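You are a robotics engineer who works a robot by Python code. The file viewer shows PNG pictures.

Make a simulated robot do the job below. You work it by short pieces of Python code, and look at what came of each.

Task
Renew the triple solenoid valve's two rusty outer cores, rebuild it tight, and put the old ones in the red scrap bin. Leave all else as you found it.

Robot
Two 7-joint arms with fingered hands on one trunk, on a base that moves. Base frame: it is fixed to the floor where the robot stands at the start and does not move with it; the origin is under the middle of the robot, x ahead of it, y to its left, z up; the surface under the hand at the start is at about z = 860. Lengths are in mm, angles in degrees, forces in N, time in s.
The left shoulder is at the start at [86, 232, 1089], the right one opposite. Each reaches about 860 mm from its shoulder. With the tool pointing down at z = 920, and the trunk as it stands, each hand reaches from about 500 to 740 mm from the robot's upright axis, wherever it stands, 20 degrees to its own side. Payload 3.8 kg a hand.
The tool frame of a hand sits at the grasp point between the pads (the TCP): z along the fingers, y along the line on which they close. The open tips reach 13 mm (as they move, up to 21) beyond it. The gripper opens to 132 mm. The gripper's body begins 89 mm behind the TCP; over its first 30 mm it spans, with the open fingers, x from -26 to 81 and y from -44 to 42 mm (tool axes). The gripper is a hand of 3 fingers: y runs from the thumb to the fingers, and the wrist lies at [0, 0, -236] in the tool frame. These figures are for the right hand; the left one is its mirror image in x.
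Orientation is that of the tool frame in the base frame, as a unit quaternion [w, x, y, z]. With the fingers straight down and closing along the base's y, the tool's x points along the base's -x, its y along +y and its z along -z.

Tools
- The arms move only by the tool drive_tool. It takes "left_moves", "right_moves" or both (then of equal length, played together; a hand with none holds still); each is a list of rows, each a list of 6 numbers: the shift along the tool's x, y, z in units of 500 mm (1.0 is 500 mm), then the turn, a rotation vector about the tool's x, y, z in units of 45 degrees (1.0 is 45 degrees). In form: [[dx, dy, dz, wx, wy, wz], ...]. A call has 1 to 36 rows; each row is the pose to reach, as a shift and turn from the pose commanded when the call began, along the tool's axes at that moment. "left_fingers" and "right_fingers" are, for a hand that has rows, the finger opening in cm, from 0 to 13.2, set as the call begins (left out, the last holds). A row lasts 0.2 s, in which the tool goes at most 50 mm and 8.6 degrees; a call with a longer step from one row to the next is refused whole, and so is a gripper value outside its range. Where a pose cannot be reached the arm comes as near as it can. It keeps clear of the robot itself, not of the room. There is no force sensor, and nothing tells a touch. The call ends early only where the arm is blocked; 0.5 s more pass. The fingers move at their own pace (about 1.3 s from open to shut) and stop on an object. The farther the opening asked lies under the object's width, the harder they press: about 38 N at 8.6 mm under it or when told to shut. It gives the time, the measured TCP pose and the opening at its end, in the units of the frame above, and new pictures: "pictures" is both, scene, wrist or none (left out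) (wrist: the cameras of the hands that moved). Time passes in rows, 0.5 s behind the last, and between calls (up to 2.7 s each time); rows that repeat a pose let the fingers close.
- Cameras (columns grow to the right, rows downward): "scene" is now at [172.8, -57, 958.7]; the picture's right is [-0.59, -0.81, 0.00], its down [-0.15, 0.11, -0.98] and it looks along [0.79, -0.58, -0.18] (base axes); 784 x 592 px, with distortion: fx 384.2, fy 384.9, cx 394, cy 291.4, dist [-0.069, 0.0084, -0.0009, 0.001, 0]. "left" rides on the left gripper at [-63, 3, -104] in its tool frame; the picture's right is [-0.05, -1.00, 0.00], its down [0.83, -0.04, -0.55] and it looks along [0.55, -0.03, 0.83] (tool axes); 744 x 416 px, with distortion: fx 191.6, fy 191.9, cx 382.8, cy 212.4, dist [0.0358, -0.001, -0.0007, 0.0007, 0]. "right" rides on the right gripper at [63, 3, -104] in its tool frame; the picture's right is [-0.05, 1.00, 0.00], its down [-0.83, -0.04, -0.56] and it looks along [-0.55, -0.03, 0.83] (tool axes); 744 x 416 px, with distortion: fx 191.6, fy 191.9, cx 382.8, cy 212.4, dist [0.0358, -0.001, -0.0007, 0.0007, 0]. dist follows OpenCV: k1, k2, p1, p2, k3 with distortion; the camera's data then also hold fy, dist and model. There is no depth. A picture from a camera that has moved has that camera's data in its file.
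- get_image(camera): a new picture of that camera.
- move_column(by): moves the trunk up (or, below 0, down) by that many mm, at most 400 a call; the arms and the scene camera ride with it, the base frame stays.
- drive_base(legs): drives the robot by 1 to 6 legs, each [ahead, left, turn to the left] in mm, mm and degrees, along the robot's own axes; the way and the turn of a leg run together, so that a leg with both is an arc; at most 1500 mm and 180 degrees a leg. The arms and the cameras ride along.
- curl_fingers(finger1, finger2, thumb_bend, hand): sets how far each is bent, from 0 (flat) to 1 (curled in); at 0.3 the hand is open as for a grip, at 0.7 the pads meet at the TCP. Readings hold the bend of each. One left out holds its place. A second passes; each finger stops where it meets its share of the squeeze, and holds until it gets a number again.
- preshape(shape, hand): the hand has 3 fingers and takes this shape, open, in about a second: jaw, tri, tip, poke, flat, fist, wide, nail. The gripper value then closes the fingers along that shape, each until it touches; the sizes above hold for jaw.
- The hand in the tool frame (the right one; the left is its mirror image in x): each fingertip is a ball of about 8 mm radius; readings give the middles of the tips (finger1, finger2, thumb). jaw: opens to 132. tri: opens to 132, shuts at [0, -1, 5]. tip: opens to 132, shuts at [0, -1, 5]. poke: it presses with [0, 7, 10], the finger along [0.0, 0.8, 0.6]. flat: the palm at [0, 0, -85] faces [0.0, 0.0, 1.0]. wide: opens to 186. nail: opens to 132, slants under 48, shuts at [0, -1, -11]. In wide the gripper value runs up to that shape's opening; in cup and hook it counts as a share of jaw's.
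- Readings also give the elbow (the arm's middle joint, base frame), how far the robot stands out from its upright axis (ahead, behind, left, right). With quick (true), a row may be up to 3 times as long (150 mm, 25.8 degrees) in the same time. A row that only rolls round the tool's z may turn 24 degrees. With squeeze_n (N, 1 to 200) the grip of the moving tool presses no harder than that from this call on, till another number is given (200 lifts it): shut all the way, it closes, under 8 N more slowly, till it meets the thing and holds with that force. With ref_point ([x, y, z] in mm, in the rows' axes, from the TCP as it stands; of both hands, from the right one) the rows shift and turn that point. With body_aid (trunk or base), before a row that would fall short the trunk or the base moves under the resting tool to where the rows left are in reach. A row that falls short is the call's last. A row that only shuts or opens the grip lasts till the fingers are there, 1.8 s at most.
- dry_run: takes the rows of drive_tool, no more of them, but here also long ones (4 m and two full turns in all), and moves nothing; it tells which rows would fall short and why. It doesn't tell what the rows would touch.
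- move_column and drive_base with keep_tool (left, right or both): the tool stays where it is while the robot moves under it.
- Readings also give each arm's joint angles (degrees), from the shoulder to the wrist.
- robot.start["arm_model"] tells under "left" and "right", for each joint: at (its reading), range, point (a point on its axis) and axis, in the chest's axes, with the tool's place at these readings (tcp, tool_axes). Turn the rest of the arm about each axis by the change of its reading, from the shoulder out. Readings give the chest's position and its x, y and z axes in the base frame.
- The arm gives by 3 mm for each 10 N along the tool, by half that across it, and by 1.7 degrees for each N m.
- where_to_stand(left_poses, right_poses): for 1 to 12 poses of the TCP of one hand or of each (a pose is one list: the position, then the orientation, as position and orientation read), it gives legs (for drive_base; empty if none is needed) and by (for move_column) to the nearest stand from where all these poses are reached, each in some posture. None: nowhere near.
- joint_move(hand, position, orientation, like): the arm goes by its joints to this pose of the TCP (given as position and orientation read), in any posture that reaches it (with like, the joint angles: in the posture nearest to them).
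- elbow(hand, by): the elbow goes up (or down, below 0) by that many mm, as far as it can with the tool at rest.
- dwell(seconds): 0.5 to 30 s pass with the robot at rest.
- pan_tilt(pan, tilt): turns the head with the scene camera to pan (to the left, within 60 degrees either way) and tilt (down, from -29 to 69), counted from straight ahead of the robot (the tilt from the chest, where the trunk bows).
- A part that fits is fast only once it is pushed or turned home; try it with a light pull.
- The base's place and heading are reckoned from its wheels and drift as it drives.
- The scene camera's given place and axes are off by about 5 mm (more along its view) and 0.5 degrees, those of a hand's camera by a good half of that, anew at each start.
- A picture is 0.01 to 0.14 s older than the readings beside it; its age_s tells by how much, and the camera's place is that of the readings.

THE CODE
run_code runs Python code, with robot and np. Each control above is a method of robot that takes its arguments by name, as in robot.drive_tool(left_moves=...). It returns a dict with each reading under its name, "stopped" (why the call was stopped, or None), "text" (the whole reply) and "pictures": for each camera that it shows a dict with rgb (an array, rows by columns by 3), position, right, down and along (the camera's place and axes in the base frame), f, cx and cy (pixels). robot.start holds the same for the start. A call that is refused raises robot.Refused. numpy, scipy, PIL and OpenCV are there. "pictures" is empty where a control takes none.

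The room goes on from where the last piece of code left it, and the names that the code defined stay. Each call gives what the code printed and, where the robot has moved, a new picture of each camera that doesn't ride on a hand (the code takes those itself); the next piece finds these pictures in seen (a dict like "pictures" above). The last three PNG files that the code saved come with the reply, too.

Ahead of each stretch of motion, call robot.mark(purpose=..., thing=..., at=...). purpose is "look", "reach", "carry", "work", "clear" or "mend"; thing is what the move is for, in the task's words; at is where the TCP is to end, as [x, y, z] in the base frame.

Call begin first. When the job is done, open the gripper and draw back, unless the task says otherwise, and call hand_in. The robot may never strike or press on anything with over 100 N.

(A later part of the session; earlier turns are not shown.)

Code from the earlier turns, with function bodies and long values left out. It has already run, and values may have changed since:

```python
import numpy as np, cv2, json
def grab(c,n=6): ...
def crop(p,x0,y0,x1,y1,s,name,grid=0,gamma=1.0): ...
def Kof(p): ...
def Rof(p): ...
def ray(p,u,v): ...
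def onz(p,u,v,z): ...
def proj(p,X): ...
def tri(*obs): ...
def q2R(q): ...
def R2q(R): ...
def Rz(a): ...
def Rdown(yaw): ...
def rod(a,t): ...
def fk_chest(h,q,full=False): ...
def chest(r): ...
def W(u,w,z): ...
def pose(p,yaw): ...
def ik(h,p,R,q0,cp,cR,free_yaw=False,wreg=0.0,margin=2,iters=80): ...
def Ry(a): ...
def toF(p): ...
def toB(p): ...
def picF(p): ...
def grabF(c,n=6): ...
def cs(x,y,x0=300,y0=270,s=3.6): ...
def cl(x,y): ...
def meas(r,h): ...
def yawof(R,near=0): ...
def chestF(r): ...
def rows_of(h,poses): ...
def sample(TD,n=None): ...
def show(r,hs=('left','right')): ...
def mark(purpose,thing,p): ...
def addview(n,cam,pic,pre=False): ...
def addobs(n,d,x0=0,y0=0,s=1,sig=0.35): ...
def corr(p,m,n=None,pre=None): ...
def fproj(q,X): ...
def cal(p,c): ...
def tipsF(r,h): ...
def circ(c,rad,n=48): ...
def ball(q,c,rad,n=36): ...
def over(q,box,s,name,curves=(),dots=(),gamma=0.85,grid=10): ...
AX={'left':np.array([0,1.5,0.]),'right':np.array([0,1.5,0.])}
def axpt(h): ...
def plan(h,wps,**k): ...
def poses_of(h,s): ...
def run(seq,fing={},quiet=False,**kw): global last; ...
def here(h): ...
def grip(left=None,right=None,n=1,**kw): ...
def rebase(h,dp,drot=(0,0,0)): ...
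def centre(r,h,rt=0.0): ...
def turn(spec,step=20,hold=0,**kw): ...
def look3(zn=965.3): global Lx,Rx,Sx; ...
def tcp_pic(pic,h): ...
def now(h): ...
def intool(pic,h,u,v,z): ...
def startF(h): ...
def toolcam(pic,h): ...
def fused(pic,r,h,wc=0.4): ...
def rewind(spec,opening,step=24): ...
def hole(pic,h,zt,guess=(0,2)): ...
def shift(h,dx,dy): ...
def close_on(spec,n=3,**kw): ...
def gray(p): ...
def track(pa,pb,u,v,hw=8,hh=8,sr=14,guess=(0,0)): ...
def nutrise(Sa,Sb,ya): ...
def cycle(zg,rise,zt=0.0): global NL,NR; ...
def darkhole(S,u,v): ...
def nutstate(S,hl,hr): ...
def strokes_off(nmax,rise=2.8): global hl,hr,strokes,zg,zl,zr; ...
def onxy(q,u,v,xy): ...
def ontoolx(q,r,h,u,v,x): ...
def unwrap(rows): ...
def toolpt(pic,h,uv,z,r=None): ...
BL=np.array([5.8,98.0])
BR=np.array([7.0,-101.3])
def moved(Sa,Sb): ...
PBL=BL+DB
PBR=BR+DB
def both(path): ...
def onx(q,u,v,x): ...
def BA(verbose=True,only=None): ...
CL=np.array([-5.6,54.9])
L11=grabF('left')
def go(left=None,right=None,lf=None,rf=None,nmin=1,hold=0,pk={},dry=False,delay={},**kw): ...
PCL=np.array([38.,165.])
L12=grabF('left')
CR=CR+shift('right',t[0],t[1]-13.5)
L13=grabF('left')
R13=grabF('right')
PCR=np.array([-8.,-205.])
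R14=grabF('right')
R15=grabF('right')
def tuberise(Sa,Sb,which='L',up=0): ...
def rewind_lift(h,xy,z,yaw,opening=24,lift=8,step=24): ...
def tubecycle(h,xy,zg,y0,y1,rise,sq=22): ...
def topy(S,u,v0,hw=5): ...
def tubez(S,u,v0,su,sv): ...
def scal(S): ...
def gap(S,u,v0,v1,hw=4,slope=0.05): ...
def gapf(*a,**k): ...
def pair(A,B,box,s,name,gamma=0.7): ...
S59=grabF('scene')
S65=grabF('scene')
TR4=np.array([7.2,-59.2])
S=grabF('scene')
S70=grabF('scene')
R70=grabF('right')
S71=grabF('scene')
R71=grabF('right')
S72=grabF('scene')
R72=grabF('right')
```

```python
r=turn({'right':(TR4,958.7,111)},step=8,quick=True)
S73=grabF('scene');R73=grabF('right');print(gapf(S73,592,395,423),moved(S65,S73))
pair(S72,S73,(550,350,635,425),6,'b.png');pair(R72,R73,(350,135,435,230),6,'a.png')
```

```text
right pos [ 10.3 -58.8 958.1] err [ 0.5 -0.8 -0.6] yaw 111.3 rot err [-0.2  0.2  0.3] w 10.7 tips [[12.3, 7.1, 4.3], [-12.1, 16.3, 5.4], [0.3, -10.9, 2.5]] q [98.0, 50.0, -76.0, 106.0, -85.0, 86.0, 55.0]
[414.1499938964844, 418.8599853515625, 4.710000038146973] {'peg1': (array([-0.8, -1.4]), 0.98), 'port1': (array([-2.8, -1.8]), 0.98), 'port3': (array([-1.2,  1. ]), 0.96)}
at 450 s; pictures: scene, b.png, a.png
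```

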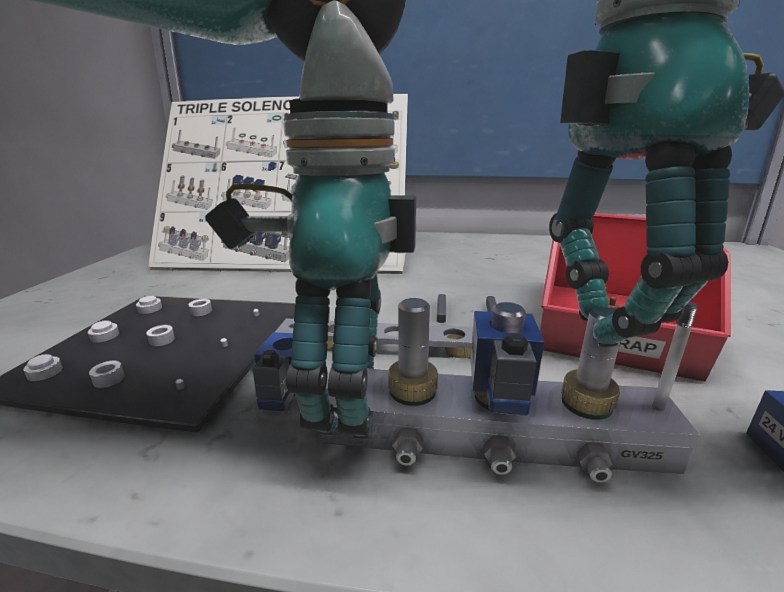

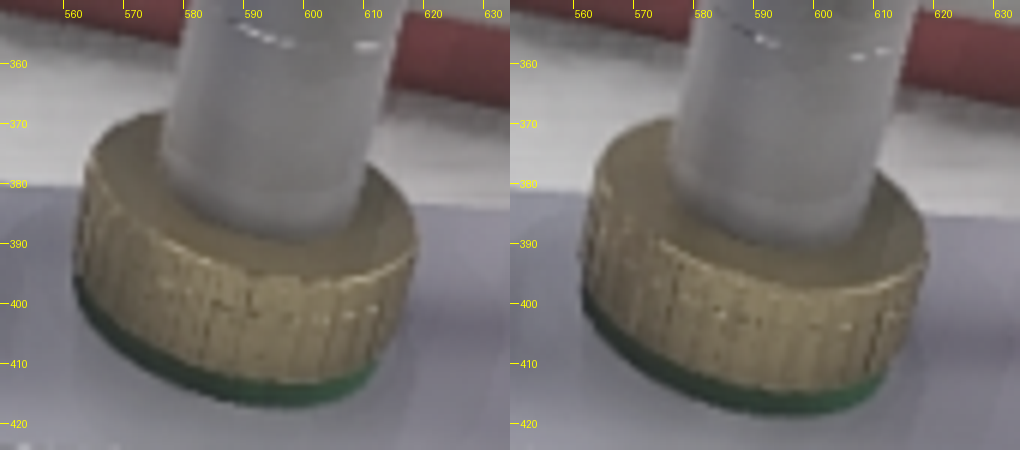

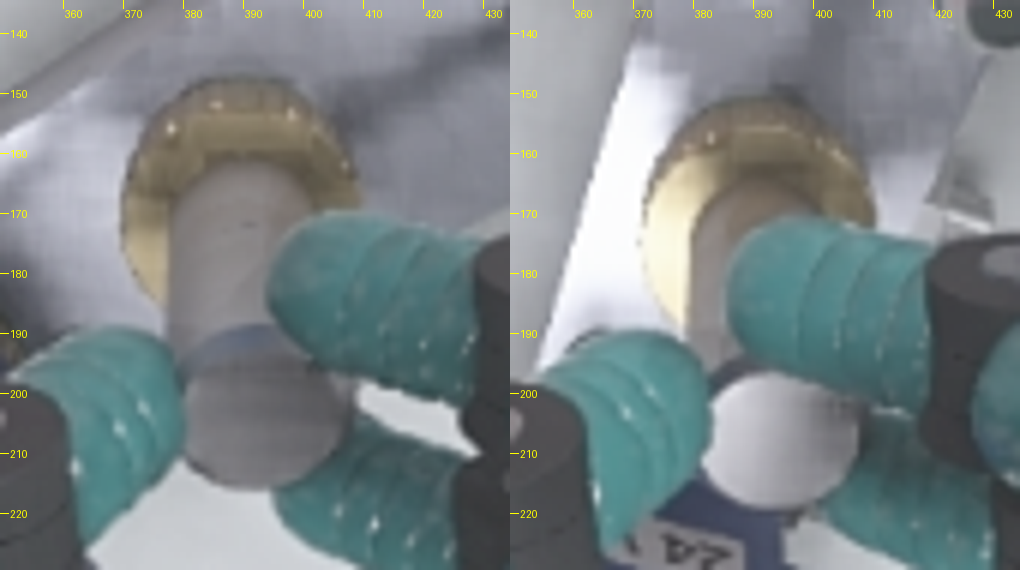

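```python
print(PCL,PCR,CL,CR)
AX['left']=np.zeros(3);AX['right']=np.zeros(3)
a=here('left');b=here('right')
wl=[(a[0],a[1],1000,90),(PCL[0],PCL[1],1005,-89),(PCL[0],PCL[1],895.2,-89,30)]
wr=[(b[0],b[1],1002,111),(PCR[0],PCR[1],1005,270.5),(PCR[0],PCR[1],895,270.5,30)]
seq=go(left=wl,right=wr,lf=78,rf=78,pk=dict(wmax=20,acc=14),delay={'left':3,'right':3},dry=True)
print(np.hstack([seq['left'],seq['right']]))
pair(L12,L13,(250,80,520,330),2,'a.png');pair(R14,R15,(250,80,520,330),2,'b.png');pair(L11,R13,(250,80,520,330),2,'c.png')
```

```text
[ 38. 165.] [  -8. -205.] [-5.6 54.9] [ -6.  -62.2]
20 every row is in reach
left fingertips at the last pose, as now bent (base frame): [[630.0, -273.0, 890.0], [637.0, -250.0, 890.0], [577.0, -245.0, 891.0]]
right fingertips at the last pose, as now bent (base frame): [[461.0, -584.0, 891.0], [463.0, -609.0, 889.0], [440.0, -590.0, 893.0]]
[[   7.9   98.5  890.8   90.     9.7  -57.9  958.7  111. ]
 [   7.9   98.5  890.8   90.     9.7  -57.9  958.7  111. ]
 [   7.9   98.5  890.8   90.     9.7  -57.9  958.7  111. ]
 [   7.9   98.5  897.6   90.     9.7  -57.9  963.7  111. ]
 [   7.9   98.5  917.9   90.     9.7  -57.9  978.9  111. ]
 [   7.9   98.5  951.8   90.     8.9  -64.3  998.6  117.9]
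 [   8.8  100.4  987.6   84.8    7.1  -79.9 1002.4  134.8]
 [  12.1  107.8  997.4   65.1    5.2  -95.6 1002.8  151.8]
 [  15.4  115.1 1000.7   45.4    3.3 -111.2 1003.1  168.8]
 [  18.7  122.4 1001.8   25.7    1.4 -126.9 1003.4  185.8]
 [  22.   129.7 1002.3    6.    -0.5 -142.5 1003.7  202.8]
 [  25.3  137.  1002.9  -13.6   -2.4 -158.2 1004.   219.7]
 [  28.6  144.3 1003.4  -33.3   -4.3 -173.9 1004.4  236.7]
 [  31.9  151.6 1002.6  -53.    -6.1 -189.5 1003.6  253.7]
 [  35.3  158.9  998.7  -72.7   -7.8 -203.6  990.4  269. ]
 [  38.   165.   981.2  -89.    -8.  -205.   964.7  270.5]
 [  38.   165.   951.6  -89.    -8.  -205.   939.3  270.5]
 [  38.   165.   922.3  -89.    -8.  -205.   915.2  270.5]
 [  38.   165.   902.   -89.    -8.  -205.   900.   270.5]
 [  38.   165.   895.2  -89.    -8.  -205.   895.   270.5]]
at 450 s; pictures: scene, a.png, b.png, c.png
```

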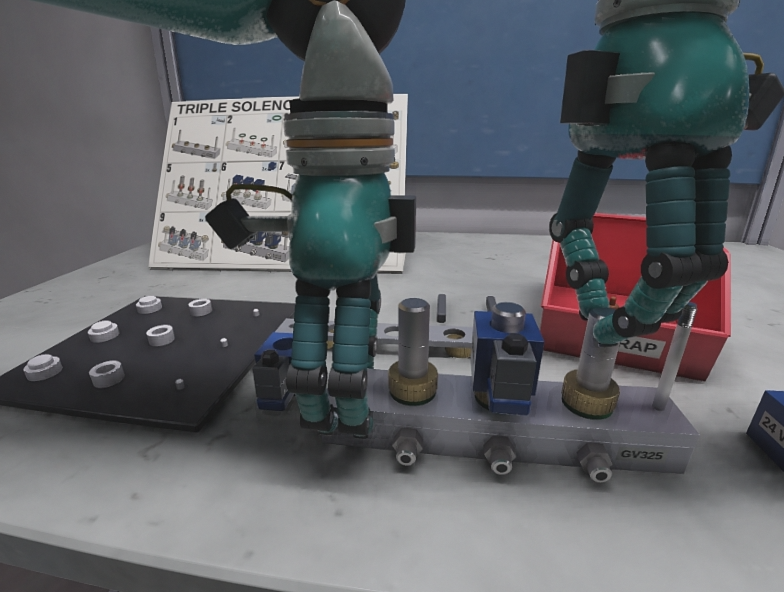

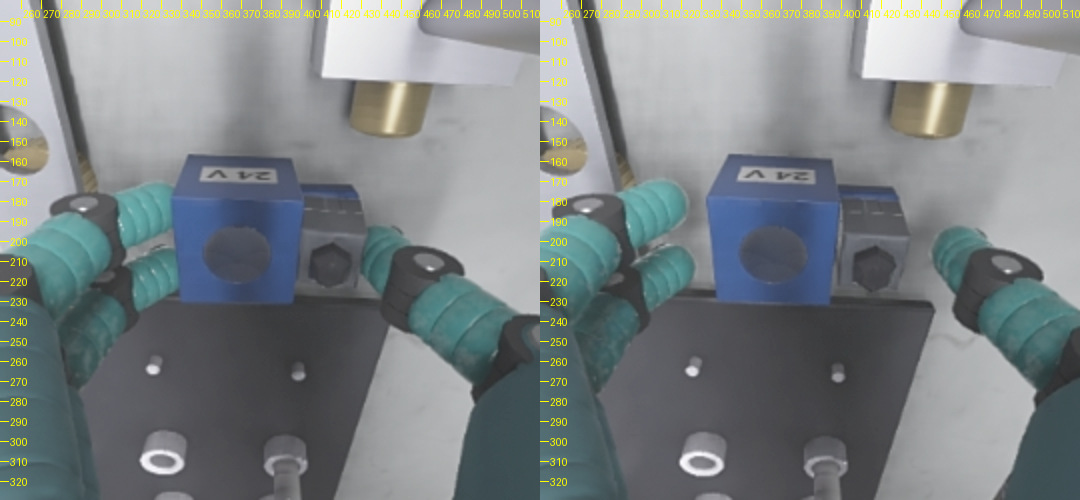

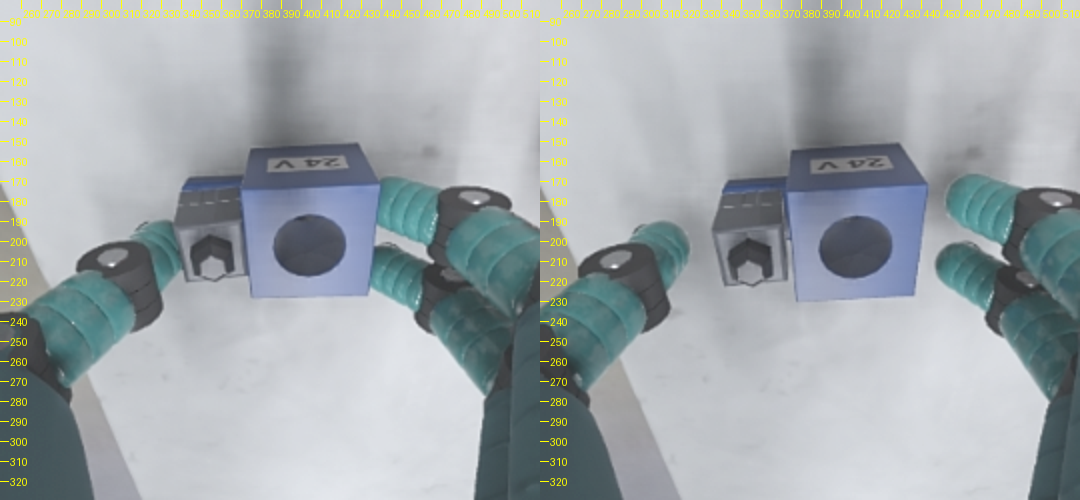

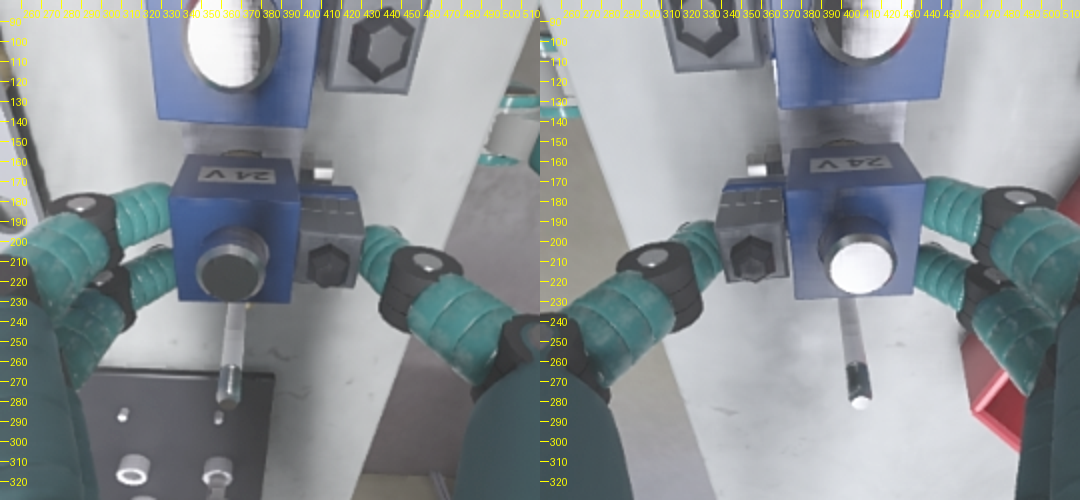

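```python
mark('reach','the two outer coils',[PCL[0],PCL[1],895.2])
r=go(left=wl,right=wr,lf=78,rf=78,pk=dict(wmax=20,acc=14),delay={'left':3,'right':3},hold=1)
L74=grabF('left');R74=grabF('right');S74=grabF('scene')
pair(L13,L74,(290,130,480,260),3,'a.png');pair(R15,R74,(290,130,480,260),3,'b.png')
print(track(L13,L74,365,190,30,35),track(R15,R74,405,190,30,35),gapf(S74,592,395,423),moved(S59,S74))
crop(S74,330,270,720,490,3,'c.png',20,0.8)
```

```text
left pos [ 36.1 166.8 895.6] err [-1.9  1.8  0.4] yaw -89.1 rot err [ 0.2  0.3 -0.1] w 76.8 tips [[-11.9, 46.7, 4.9], [11.2, 46.5, 5.1], [0.8, -48.2, 4.3]] q [88.0, 54.0, -75.0, 103.0, -92.0, 83.0, -111.0]
right pos [  -7.4 -205.1  896.8] err [ 0.6 -0.1  1.8] yaw 270.5 rot err [ 0.2  0.  -0. ] w 78.3 tips [[11.3, 47.3, 5.5], [-12.4, 46.7, 5.4], [-0.4, -47.8, 4.4]] q [79.0, 71.0, -70.0, 116.0, -93.0, 82.0, -118.0]
(array([-0.8,  0.2]), 0.99) (array([-1. , -1.6]), 0.99) [413.5899963378906, 418.510009765625, 4.920000076293945] {'peg1': (array([-14., -10.]), 0.46), 'port1': (array([-3.8, -1.6]), 0.98), 'port3': (array([-2.6,  1.8]), 0.98)}
at 456 s; pictures: scene, a.png, b.png, c.png
```

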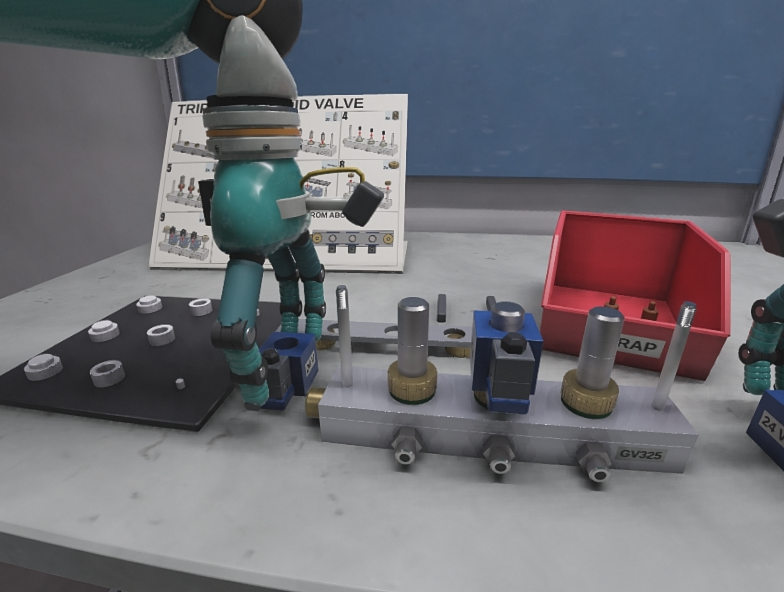

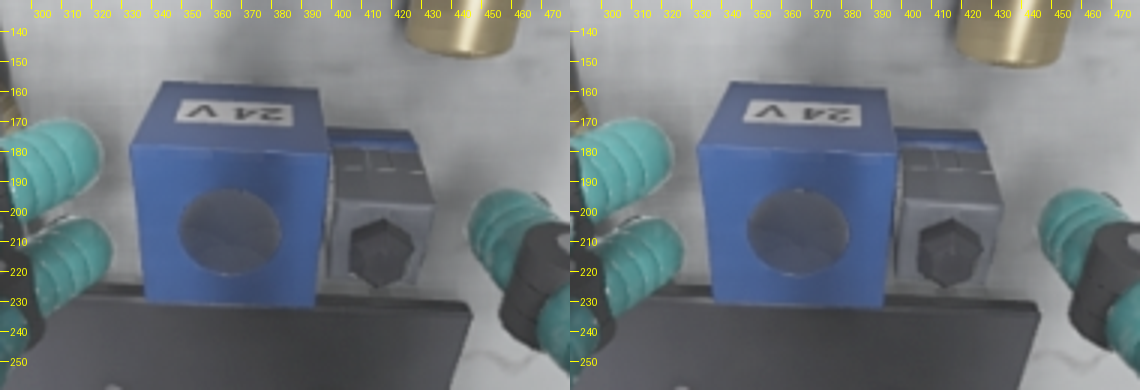

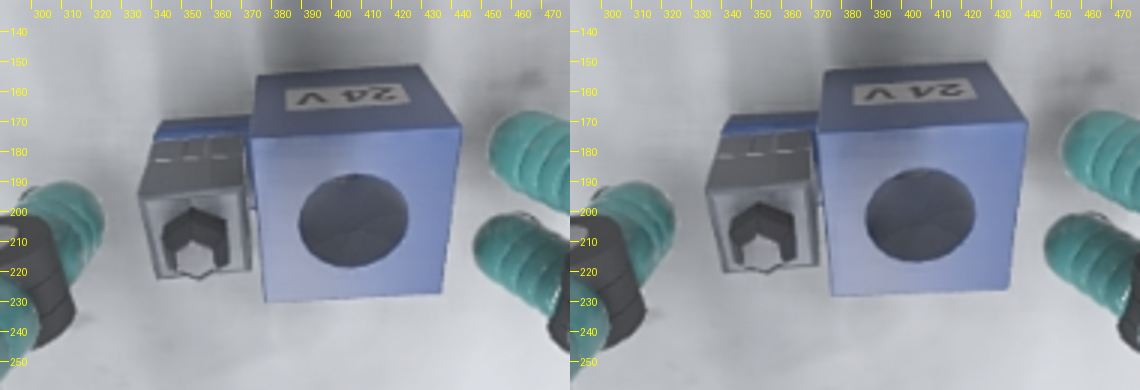

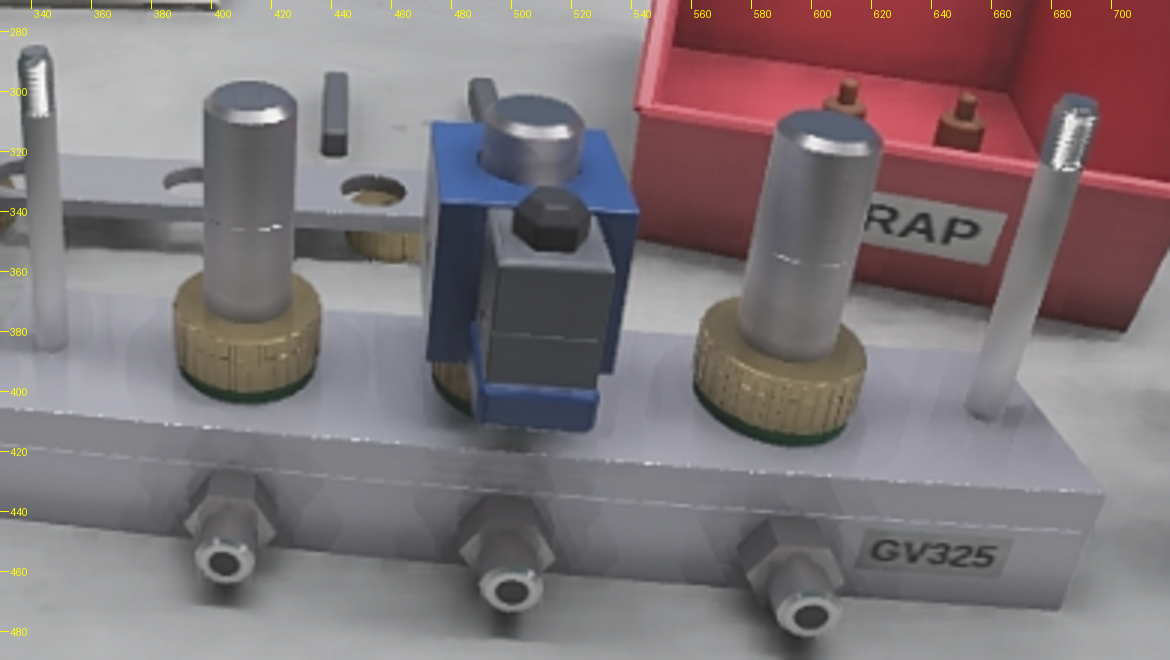

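```python
PCL2=np.array(PCL)+shift('left',0,0.3);PCR2=np.array(PCR)+shift('right',0.5,-0.5)
r=close_on({'left':(PCL2,895.2),'right':(PCR2,894.5)},n=2,squeeze_n=16)
L75=grabF('left');R75=grabF('right')
pair(L12,L75,(290,130,480,260),3,'a.png');pair(R14,R75,(290,130,480,260),3,'b.png')
print(track(L12,L75,365,190,30,35),track(R14,R75,405,190,30,35),track(L11,L75,365,168,22,10),track(R13,R75,405,163,22,10))
q=scal(S74);print(q.get('n'))
for nm,uv,z in (('studL',(341.2,287.3),967.3),('t1',(413.2,301.5),959.4),('t2',(507.2,306.5),959.4),('t3',(605.8,312),959.4),('studR',(688.8,304),967.3)):
    print(nm,onz(q,*uv,z))
```

```text
left pos [ 36.2 166.7 895.8] err [-2.1  1.7  0.6] yaw -89.1 rot err [ 0.2  0.3 -0.1] w 53.6 tips [[-11.8, 34.8, 4.7], [11.6, 34.7, 4.6], [-0.2, -36.2, 4.6]] q [88.0, 54.0, -75.0, 103.0, -92.0, 83.0, -111.0]
right pos [  -6.9 -204.3  895.3] err [1.6 0.2 0.8] yaw 270.5 rot err [ 0.2  0.  -0. ] w 53.6 tips [[12.4, 35.1, 5.0], [-12.2, 34.7, 5.2], [-0.4, -35.3, 3.4]] q [78.0, 71.0, -70.0, 116.0, -93.0, 82.0, -118.0]
(array([1.4, 0.4]), 0.96) (array([0.8, 1.6]), 0.98) (array([2.6, 0.4]), 0.87) (array([-1.2,  1.4]), 0.89)
7
studL [  7.3 103.9 967.3]
t1 [  8.3  58.1 959.4]
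t2 [  7.2   0.5 959.4]
t3 [  5.5 -57.4 959.4]
studR [   4.3 -103.2  967.3]
at 462 s; pictures: scene, a.png, b.png
```

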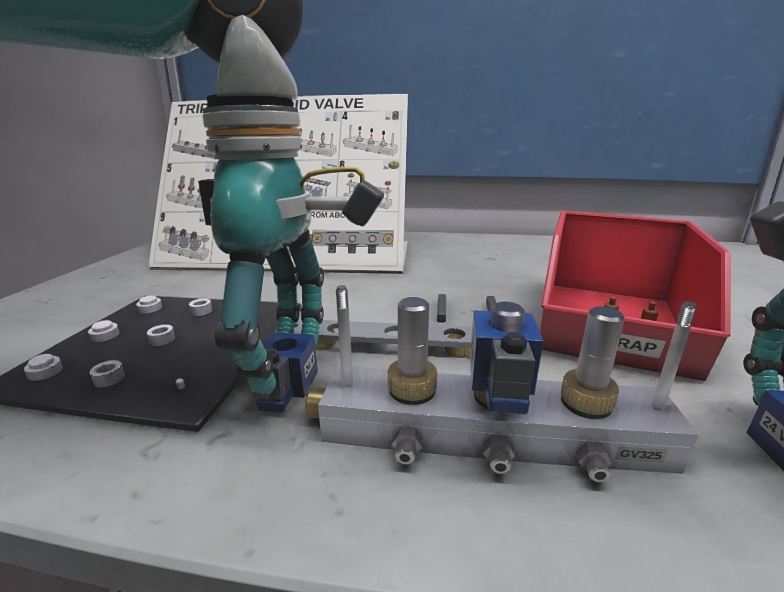

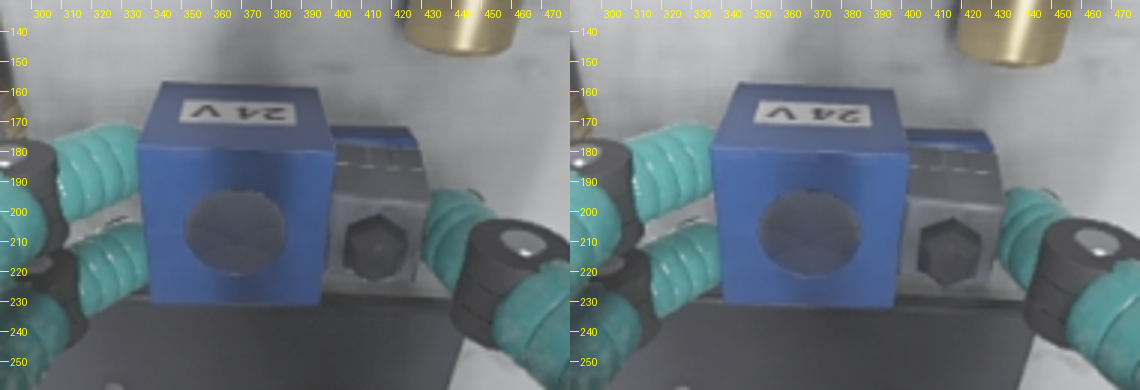

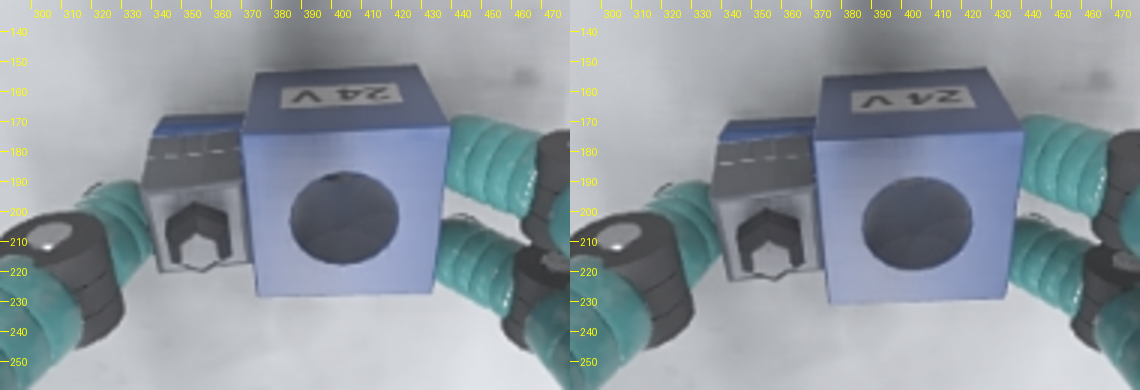

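```python
hl=onz(toolcam(L75,'left'),369.6,207.2,-3.6);hr=onz(toolcam(R75,'right'),405.3,204,-4.2);print(hl,hr)
print(onz(toolcam(L11,'left'),365.3,213,-15),onz(toolcam(R13,'right'),410.3,211,-15))
AX['left']=np.array([hl[0],hl[1],0]);a=here('left');print(a)
T1=np.array([8.0,58.1])+np.array([0.7,-1.3])
wl=[(a[0],a[1],1018,-89),(*T1,1018,-90.5),(*T1,999,-90.5,15)]
mark('carry','left coil back onto its tube',[*T1,944.5])
r=go(left=wl,pk=dict(blend=18),hold=1)
L76=grabF('left');S76=grabF('scene');qq=toolcam(L76,'left')
over(qq,(320,120,450,240),8,'a.png',[circ((hl[0],hl[1],-3.6),9.7),circ((hl[0],hl[1],999-909),16.3),circ((hl[0],hl[1],999-959.4),9)]);crop(S76,350,200,480,350,6,'b.png',10,0.7)
```

```text
[ 0.3  9.5 -3.6] [ 0.7 12.3 -4.2]
[ -3.   11.3 -15. ] [  2.7  13.9 -15. ]
[ 47.8 165.5 895.2 -89. ]
left pos [ -2.8  57.5 998.6] err [-2.   0.9 -0.4] yaw -90.5 rot err [ 0.2  0.1 -0. ] w 53.2 tips [[-11.8, 34.8, 4.7], [11.6, 34.7, 4.6], [-0.2, -36.2, 4.6]] q [101.0, 42.0, -71.0, 102.0, -83.0, 92.0, -98.0]
a.png origin 320 120 scale 8
at 465 s; pictures: scene, a.png, b.png
```

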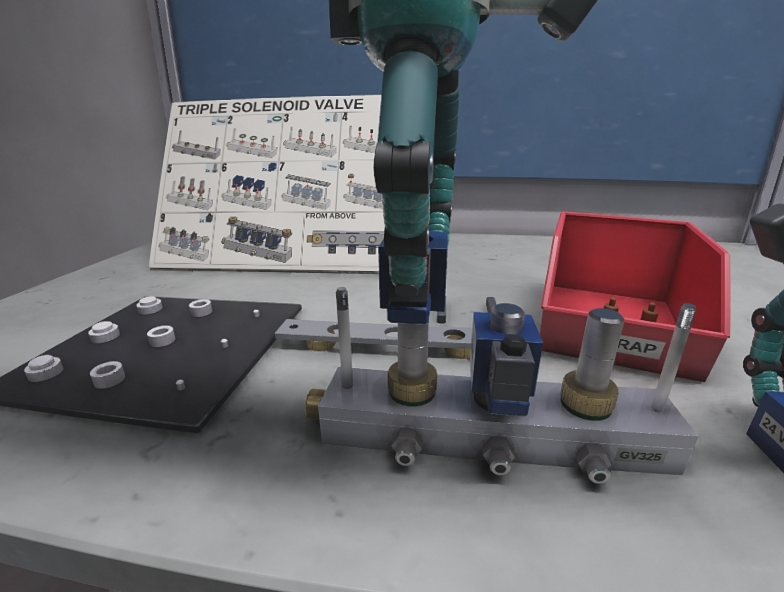

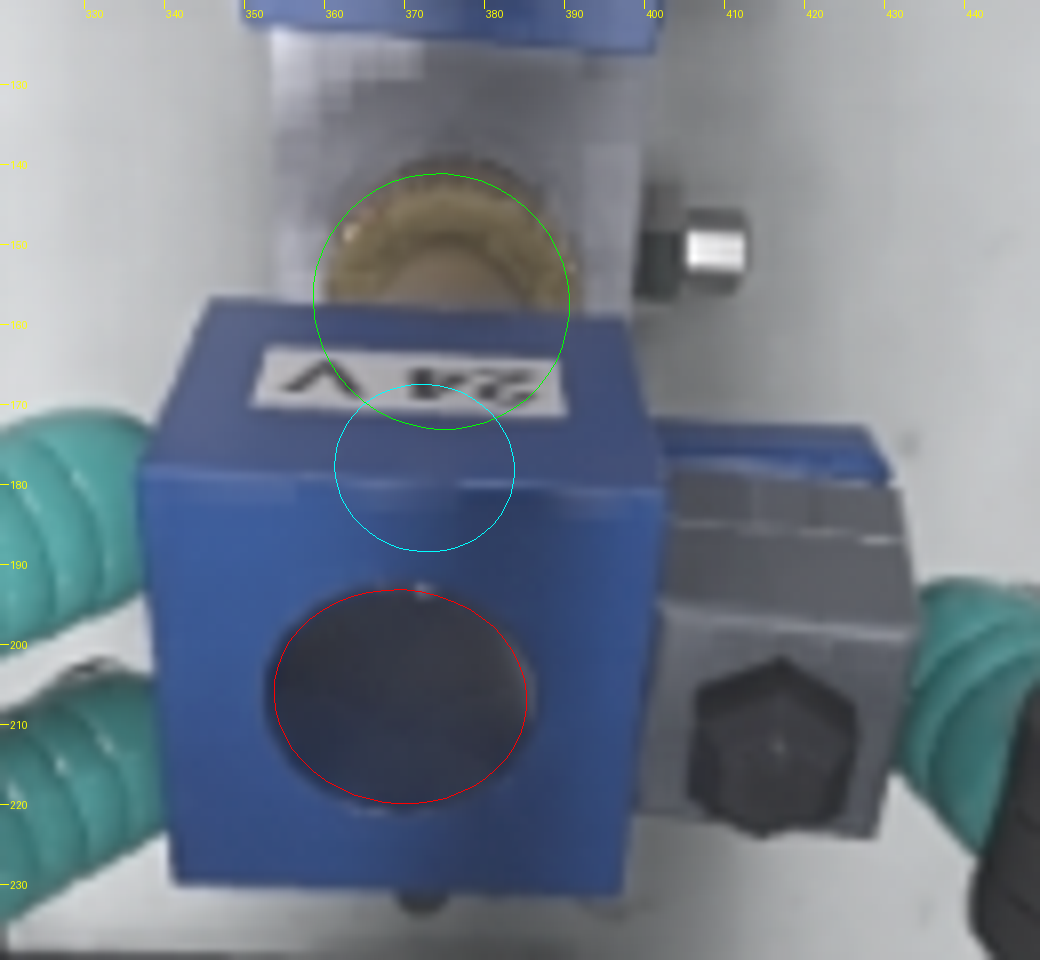

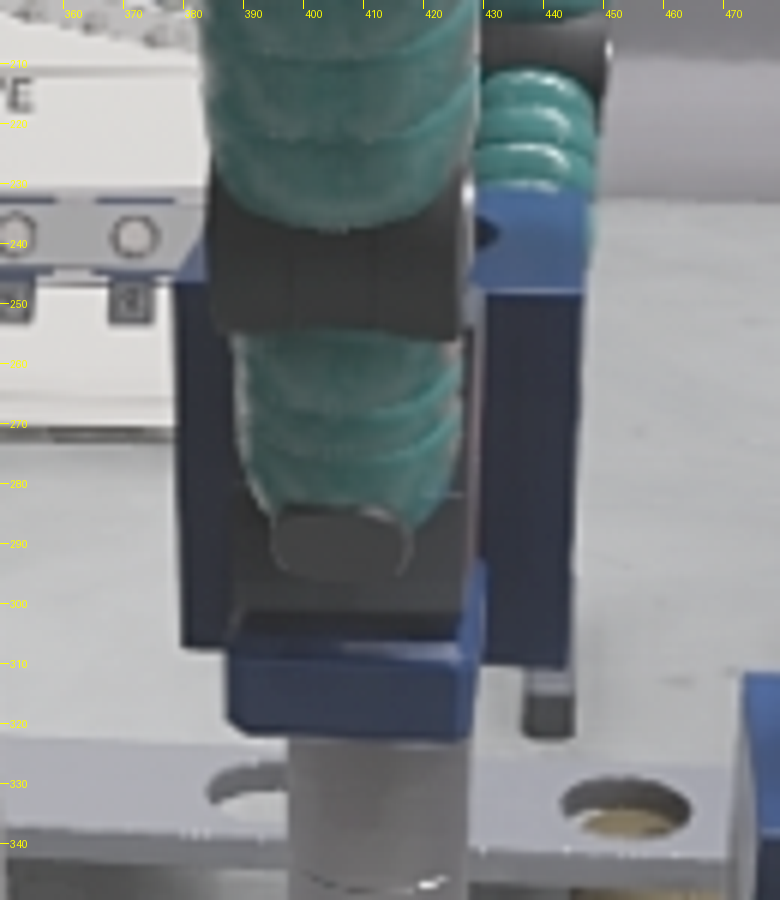

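```python
for nm,uv,z in (('top L',(337,178),-3.6),('top R',(402.6,180.6),-3.6),('top bL',(341.2,230),-3.6),('top bR',(397.2,231.3),-3.6),('bot L',(345.6,156.8),34.3),('bot R',(398,159.2),34.3)):
    print(nm,onz(qq,*uv,z))
zt=998.6
over(qq,(345,125,410,175),15,'a.png',[circ((-0.8,8,zt-909),16.3),circ((-0.8,8,zt-896),16.3),circ((-0.8,8,zt-909),9)])
q=scal(S76)
print(onxy(q,378.7,246.5,(-11.5,77)),onxy(q,446.6,249,(-11.5,40)))
c=np.array([7.3,58.1]);
def box(c,z,hw=18.5,hd=18.5): return np.array([[c[0]+sx*hd,c[1]+sy*hw,z] for sx,sy in((-1,-1),(-1,1),(1,1),(1,-1),(-1,-1))])
over(q,(365,220,465,410),5,'b.png',[box(c,1002.3),box(c,964.3),circ([*c,959.4],9),circ([*c,909],16.3)],gamma=0.7)
```

```text
top L [-18.   27.9  -3.6]
top R [-18.4  -8.8  -3.6]
top bL [19.3 28.1 -3.6]
top bR [18.4 -9.3 -3.6]
bot L [-17.7  29.2  34.3]
bot R [-18.   -8.8  34.3]
a.png origin 345 125 scale 15
[ -11.3   76.  1000.4] [ -11.5   39.  1000.1]
b.png origin 365 220 scale 5
at 465 s; pictures: a.png, b.png
```

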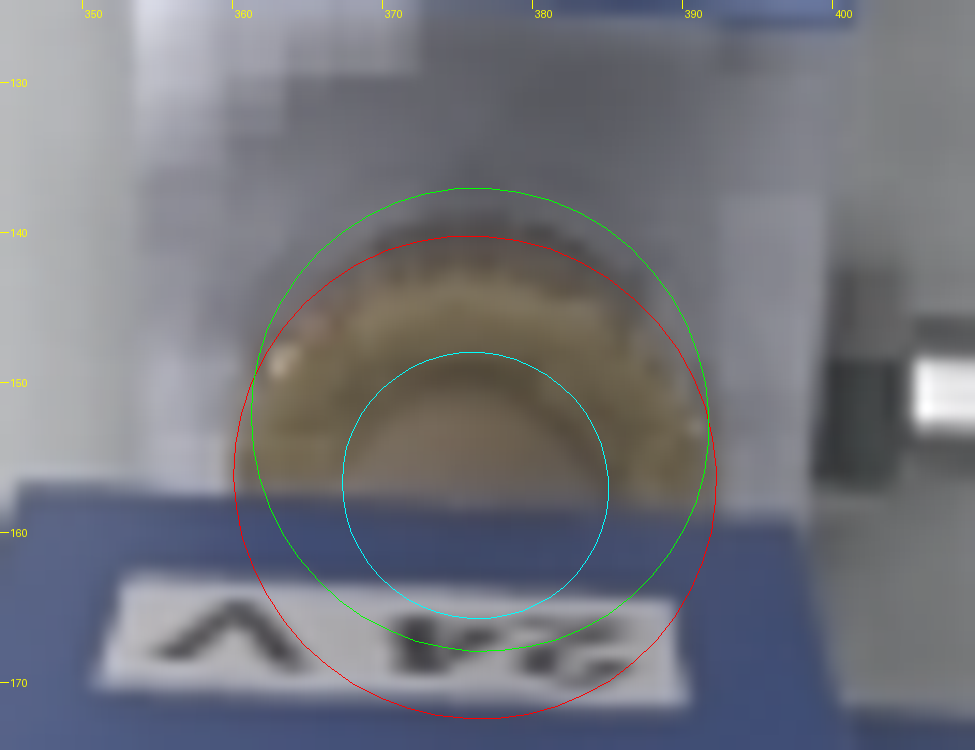

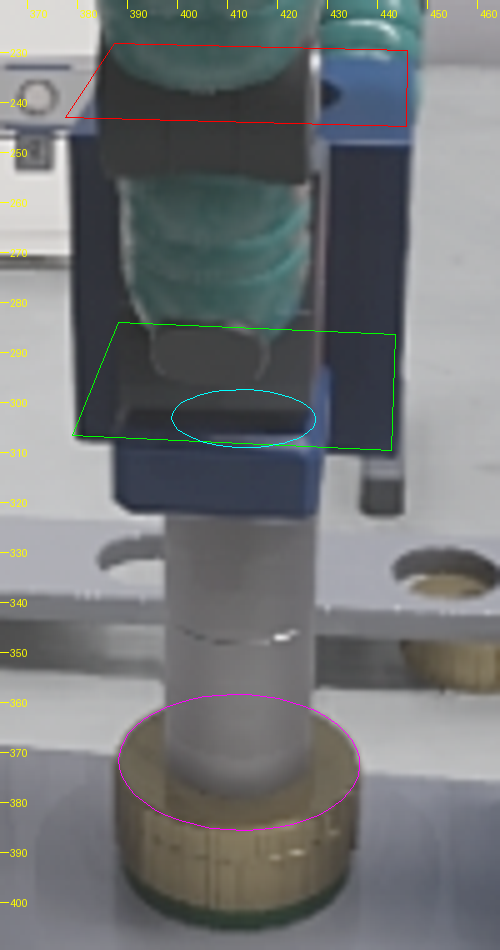

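```python
T1b=T1+shift('left',0.5,-1.4)
zs=[998,995.5,992.5,989,984,977,969,961,954,949,946,944.4]
r=run({'left':np.array([[*T1b,z,-90.5] for z in zs])})
L77=grabF('left');S77=grabF('scene')
pair(L11,L77,(290,100,480,260),3,'a.png');crop(S77,340,260,570,440,4.5,'b.png',10,0.7);print(moved(S76,S77))
```

```text
left pos [ -3.8  58.4 945.4] err [-1.6  1.3  1. ] yaw -90.5 rot err [ 0.2  0.1 -0. ] w 53.2 tips [[-11.8, 34.8, 4.7], [11.6, 34.7, 4.6], [-0.2, -36.2, 4.6]] q [97.0, 41.0, -74.0, 104.0, -88.0, 88.0, -98.0]
{'peg1': (array([0.2, 0. ]), 1.0), 'port1': (array([0., 0.]), 0.99), 'port3': (array([0., 0.]), 1.0)}
at 471 s; pictures: scene, a.png, b.png
```

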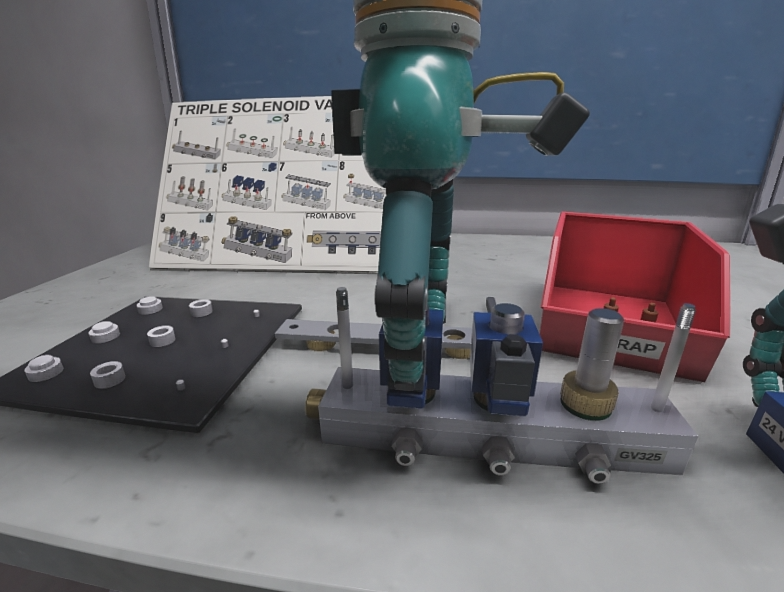

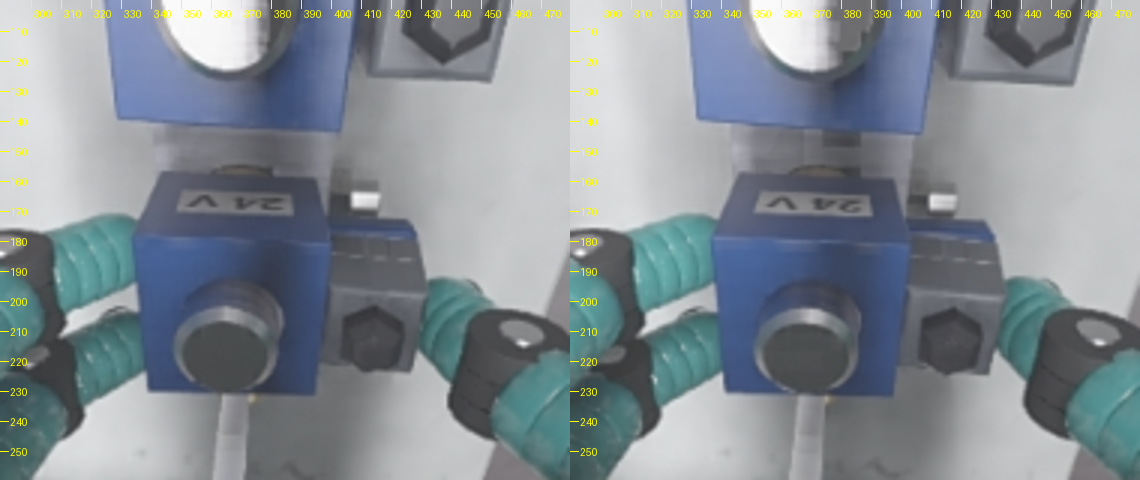

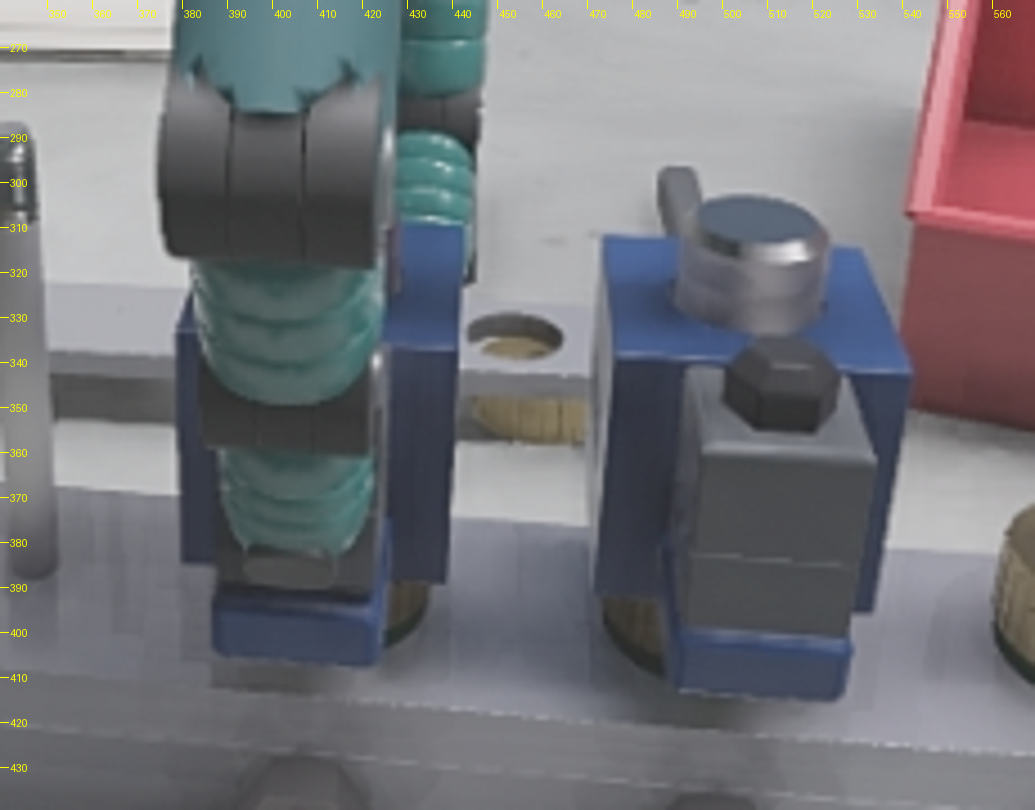

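```python
print(PBL,PBR,BL,BR)
AX['left']=np.zeros(3);AX['right']=np.array([0.7,10.8,0]);a=here('left');b=here('right')
T3=np.array([5.0,-57.8])
wl=[(a[0],a[1],1000,-90.5),(PBL[0],PBL[1],1005,90),(PBL[0],PBL[1],925,90)]
wr=[(b[0],b[1],1018,270.5),(*T3,1018,269),(*T3,999,269,15)]
seq=go(left=wl,right=wr,lf=72,pk=dict(wmax=16,blend=18),delay={'left':2,'right':7},dry=True)
print(np.hstack([seq['left'],seq['right']]))
```

```text
[120.3 186. ] [121.5 -13.3] [ 5.8 98. ] [   7.  -101.3]
20 every row is in reach
left fingertips at the last pose, as now bent (base frame): [[661.0, -237.0, 919.0], [654.0, -260.0, 919.0], [725.0, -270.0, 920.0]]
right fingertips at the last pose, as now bent (base frame): [[535.0, -454.0, 994.0], [527.0, -476.0, 994.0], [464.0, -442.0, 995.0]]
[[  -2.2   57.1  944.4  -90.5    2.3 -203.7  894.5  270.5]
 [  -2.2   57.1  944.4  -90.5    2.3 -203.7  894.5  270.5]
 [  -2.2   57.1  950.   -90.5    2.3 -203.7  894.5  270.5]
 [  -2.2   57.1  966.9  -90.5    2.3 -203.7  894.5  270.5]
 [  -0.3   59.1  993.5  -87.7    2.3 -203.7  894.5  270.5]
 [  10.1   70.1 1000.5  -72.3    2.3 -203.7  894.5  270.5]
 [  20.7   81.1 1000.9  -56.8    2.3 -203.7  894.5  270.5]
 [  31.2   92.2 1001.4  -41.3    2.3 -203.7  898.3  270.5]
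 [  41.7  103.3 1001.8  -25.8    2.3 -203.7  909.7  270.5]
 [  52.2  114.3 1002.2  -10.4    2.3 -203.7  928.7  270.5]
 [  62.7  125.4 1002.6    5.1    2.3 -203.7  955.3  270.5]
 [  73.2  136.5 1003.1   20.6    2.3 -203.7  987.1  270.5]
 [  83.7  147.5 1003.5   36.1    2.4 -195.7 1016.   270.4]
 [  94.2  158.6 1003.9   51.6    3.  -164.2 1018.   270.1]
 [ 104.7  169.6 1004.4   67.1    3.6 -132.4 1018.   269.8]
 [ 115.3  180.7 1002.4   82.6    4.2 -100.9 1018.   269.4]
 [ 120.3  186.   975.6   90.     4.7  -75.1 1018.   269.2]
 [ 120.3  186.   947.5   90.     5.   -58.6 1013.8  269. ]
 [ 120.3  186.   930.6   90.     5.   -57.8 1002.8  269. ]
 [ 120.3  186.   925.    90.     5.   -57.8  999.   269. ]]
at 473 s; pictures: scene
```

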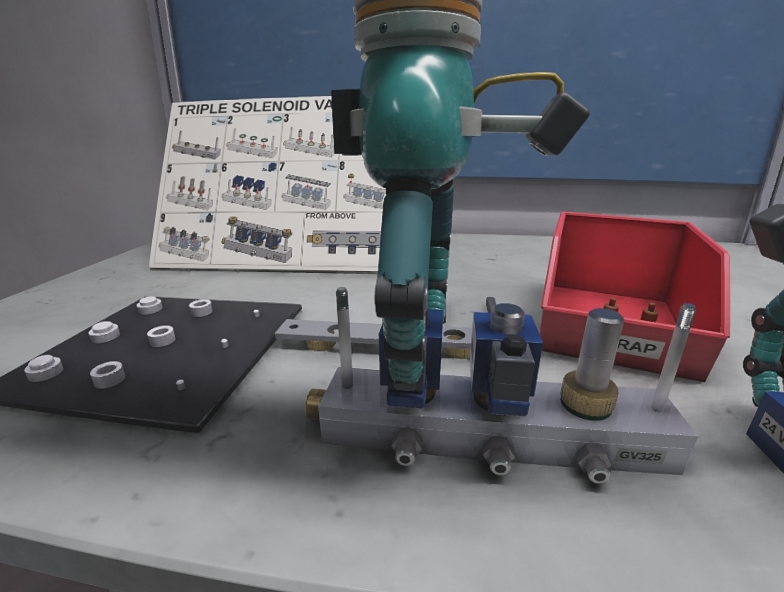

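```python
mark('carry','right coil back onto its tube',[*T3,944.3])
r=go(left=wl,right=wr,lf=72,pk=dict(wmax=16,blend=18),delay={'left':2,'right':7},hold=1)
L78=grabF('left');R78=grabF('right');S78=grabF('scene');qr=toolcam(R78,'right')
over(qr,(325,120,455,240),8,'a.png',[circ((hr[0],hr[1],-4.2),10.2),circ((hr[0],hr[1],999-907),16.3),circ((hr[0],hr[1],999-907),9)])
q=scal(S78);c=np.array([5.5,-57.4])
over(q,(540,220,680,430),5,'b.png',[box(c,1001),box(c,964.5),circ([*c,959.4],9),circ([*c,909],16.3)],gamma=0.7)
crop(S78,350,280,570,430,4.5,'c.png',10,0.7)
```

```text
left pos [119.5 187.7 924.5] err [-0.8  1.7 -0.5] yaw 90.0 rot err [0.  0.3 0. ] w 72.0 tips [[-12.3, 44.2, 4.9], [12.0, 43.9, 5.4], [0.3, -45.8, 4.3]] q [96.0, 51.0, -82.0, 82.0, -84.0, 82.0, 52.0]
right pos [ -5.5 -56.8 998.5] err [ 0.3  1.6 -0.5] yaw 269.0 rot err [ 0.1  0.2 -0. ] w 53.6 tips [[12.4, 35.1, 5.0], [-12.2, 34.7, 5.2], [0.1, -36.2, 3.9]] q [97.0, 50.0, -67.0, 108.0, -84.0, 94.0, -100.0]
a.png origin 325 120 scale 8
b.png origin 540 220 scale 5
at 479 s; pictures: scene, a.png, b.png, c.png
```

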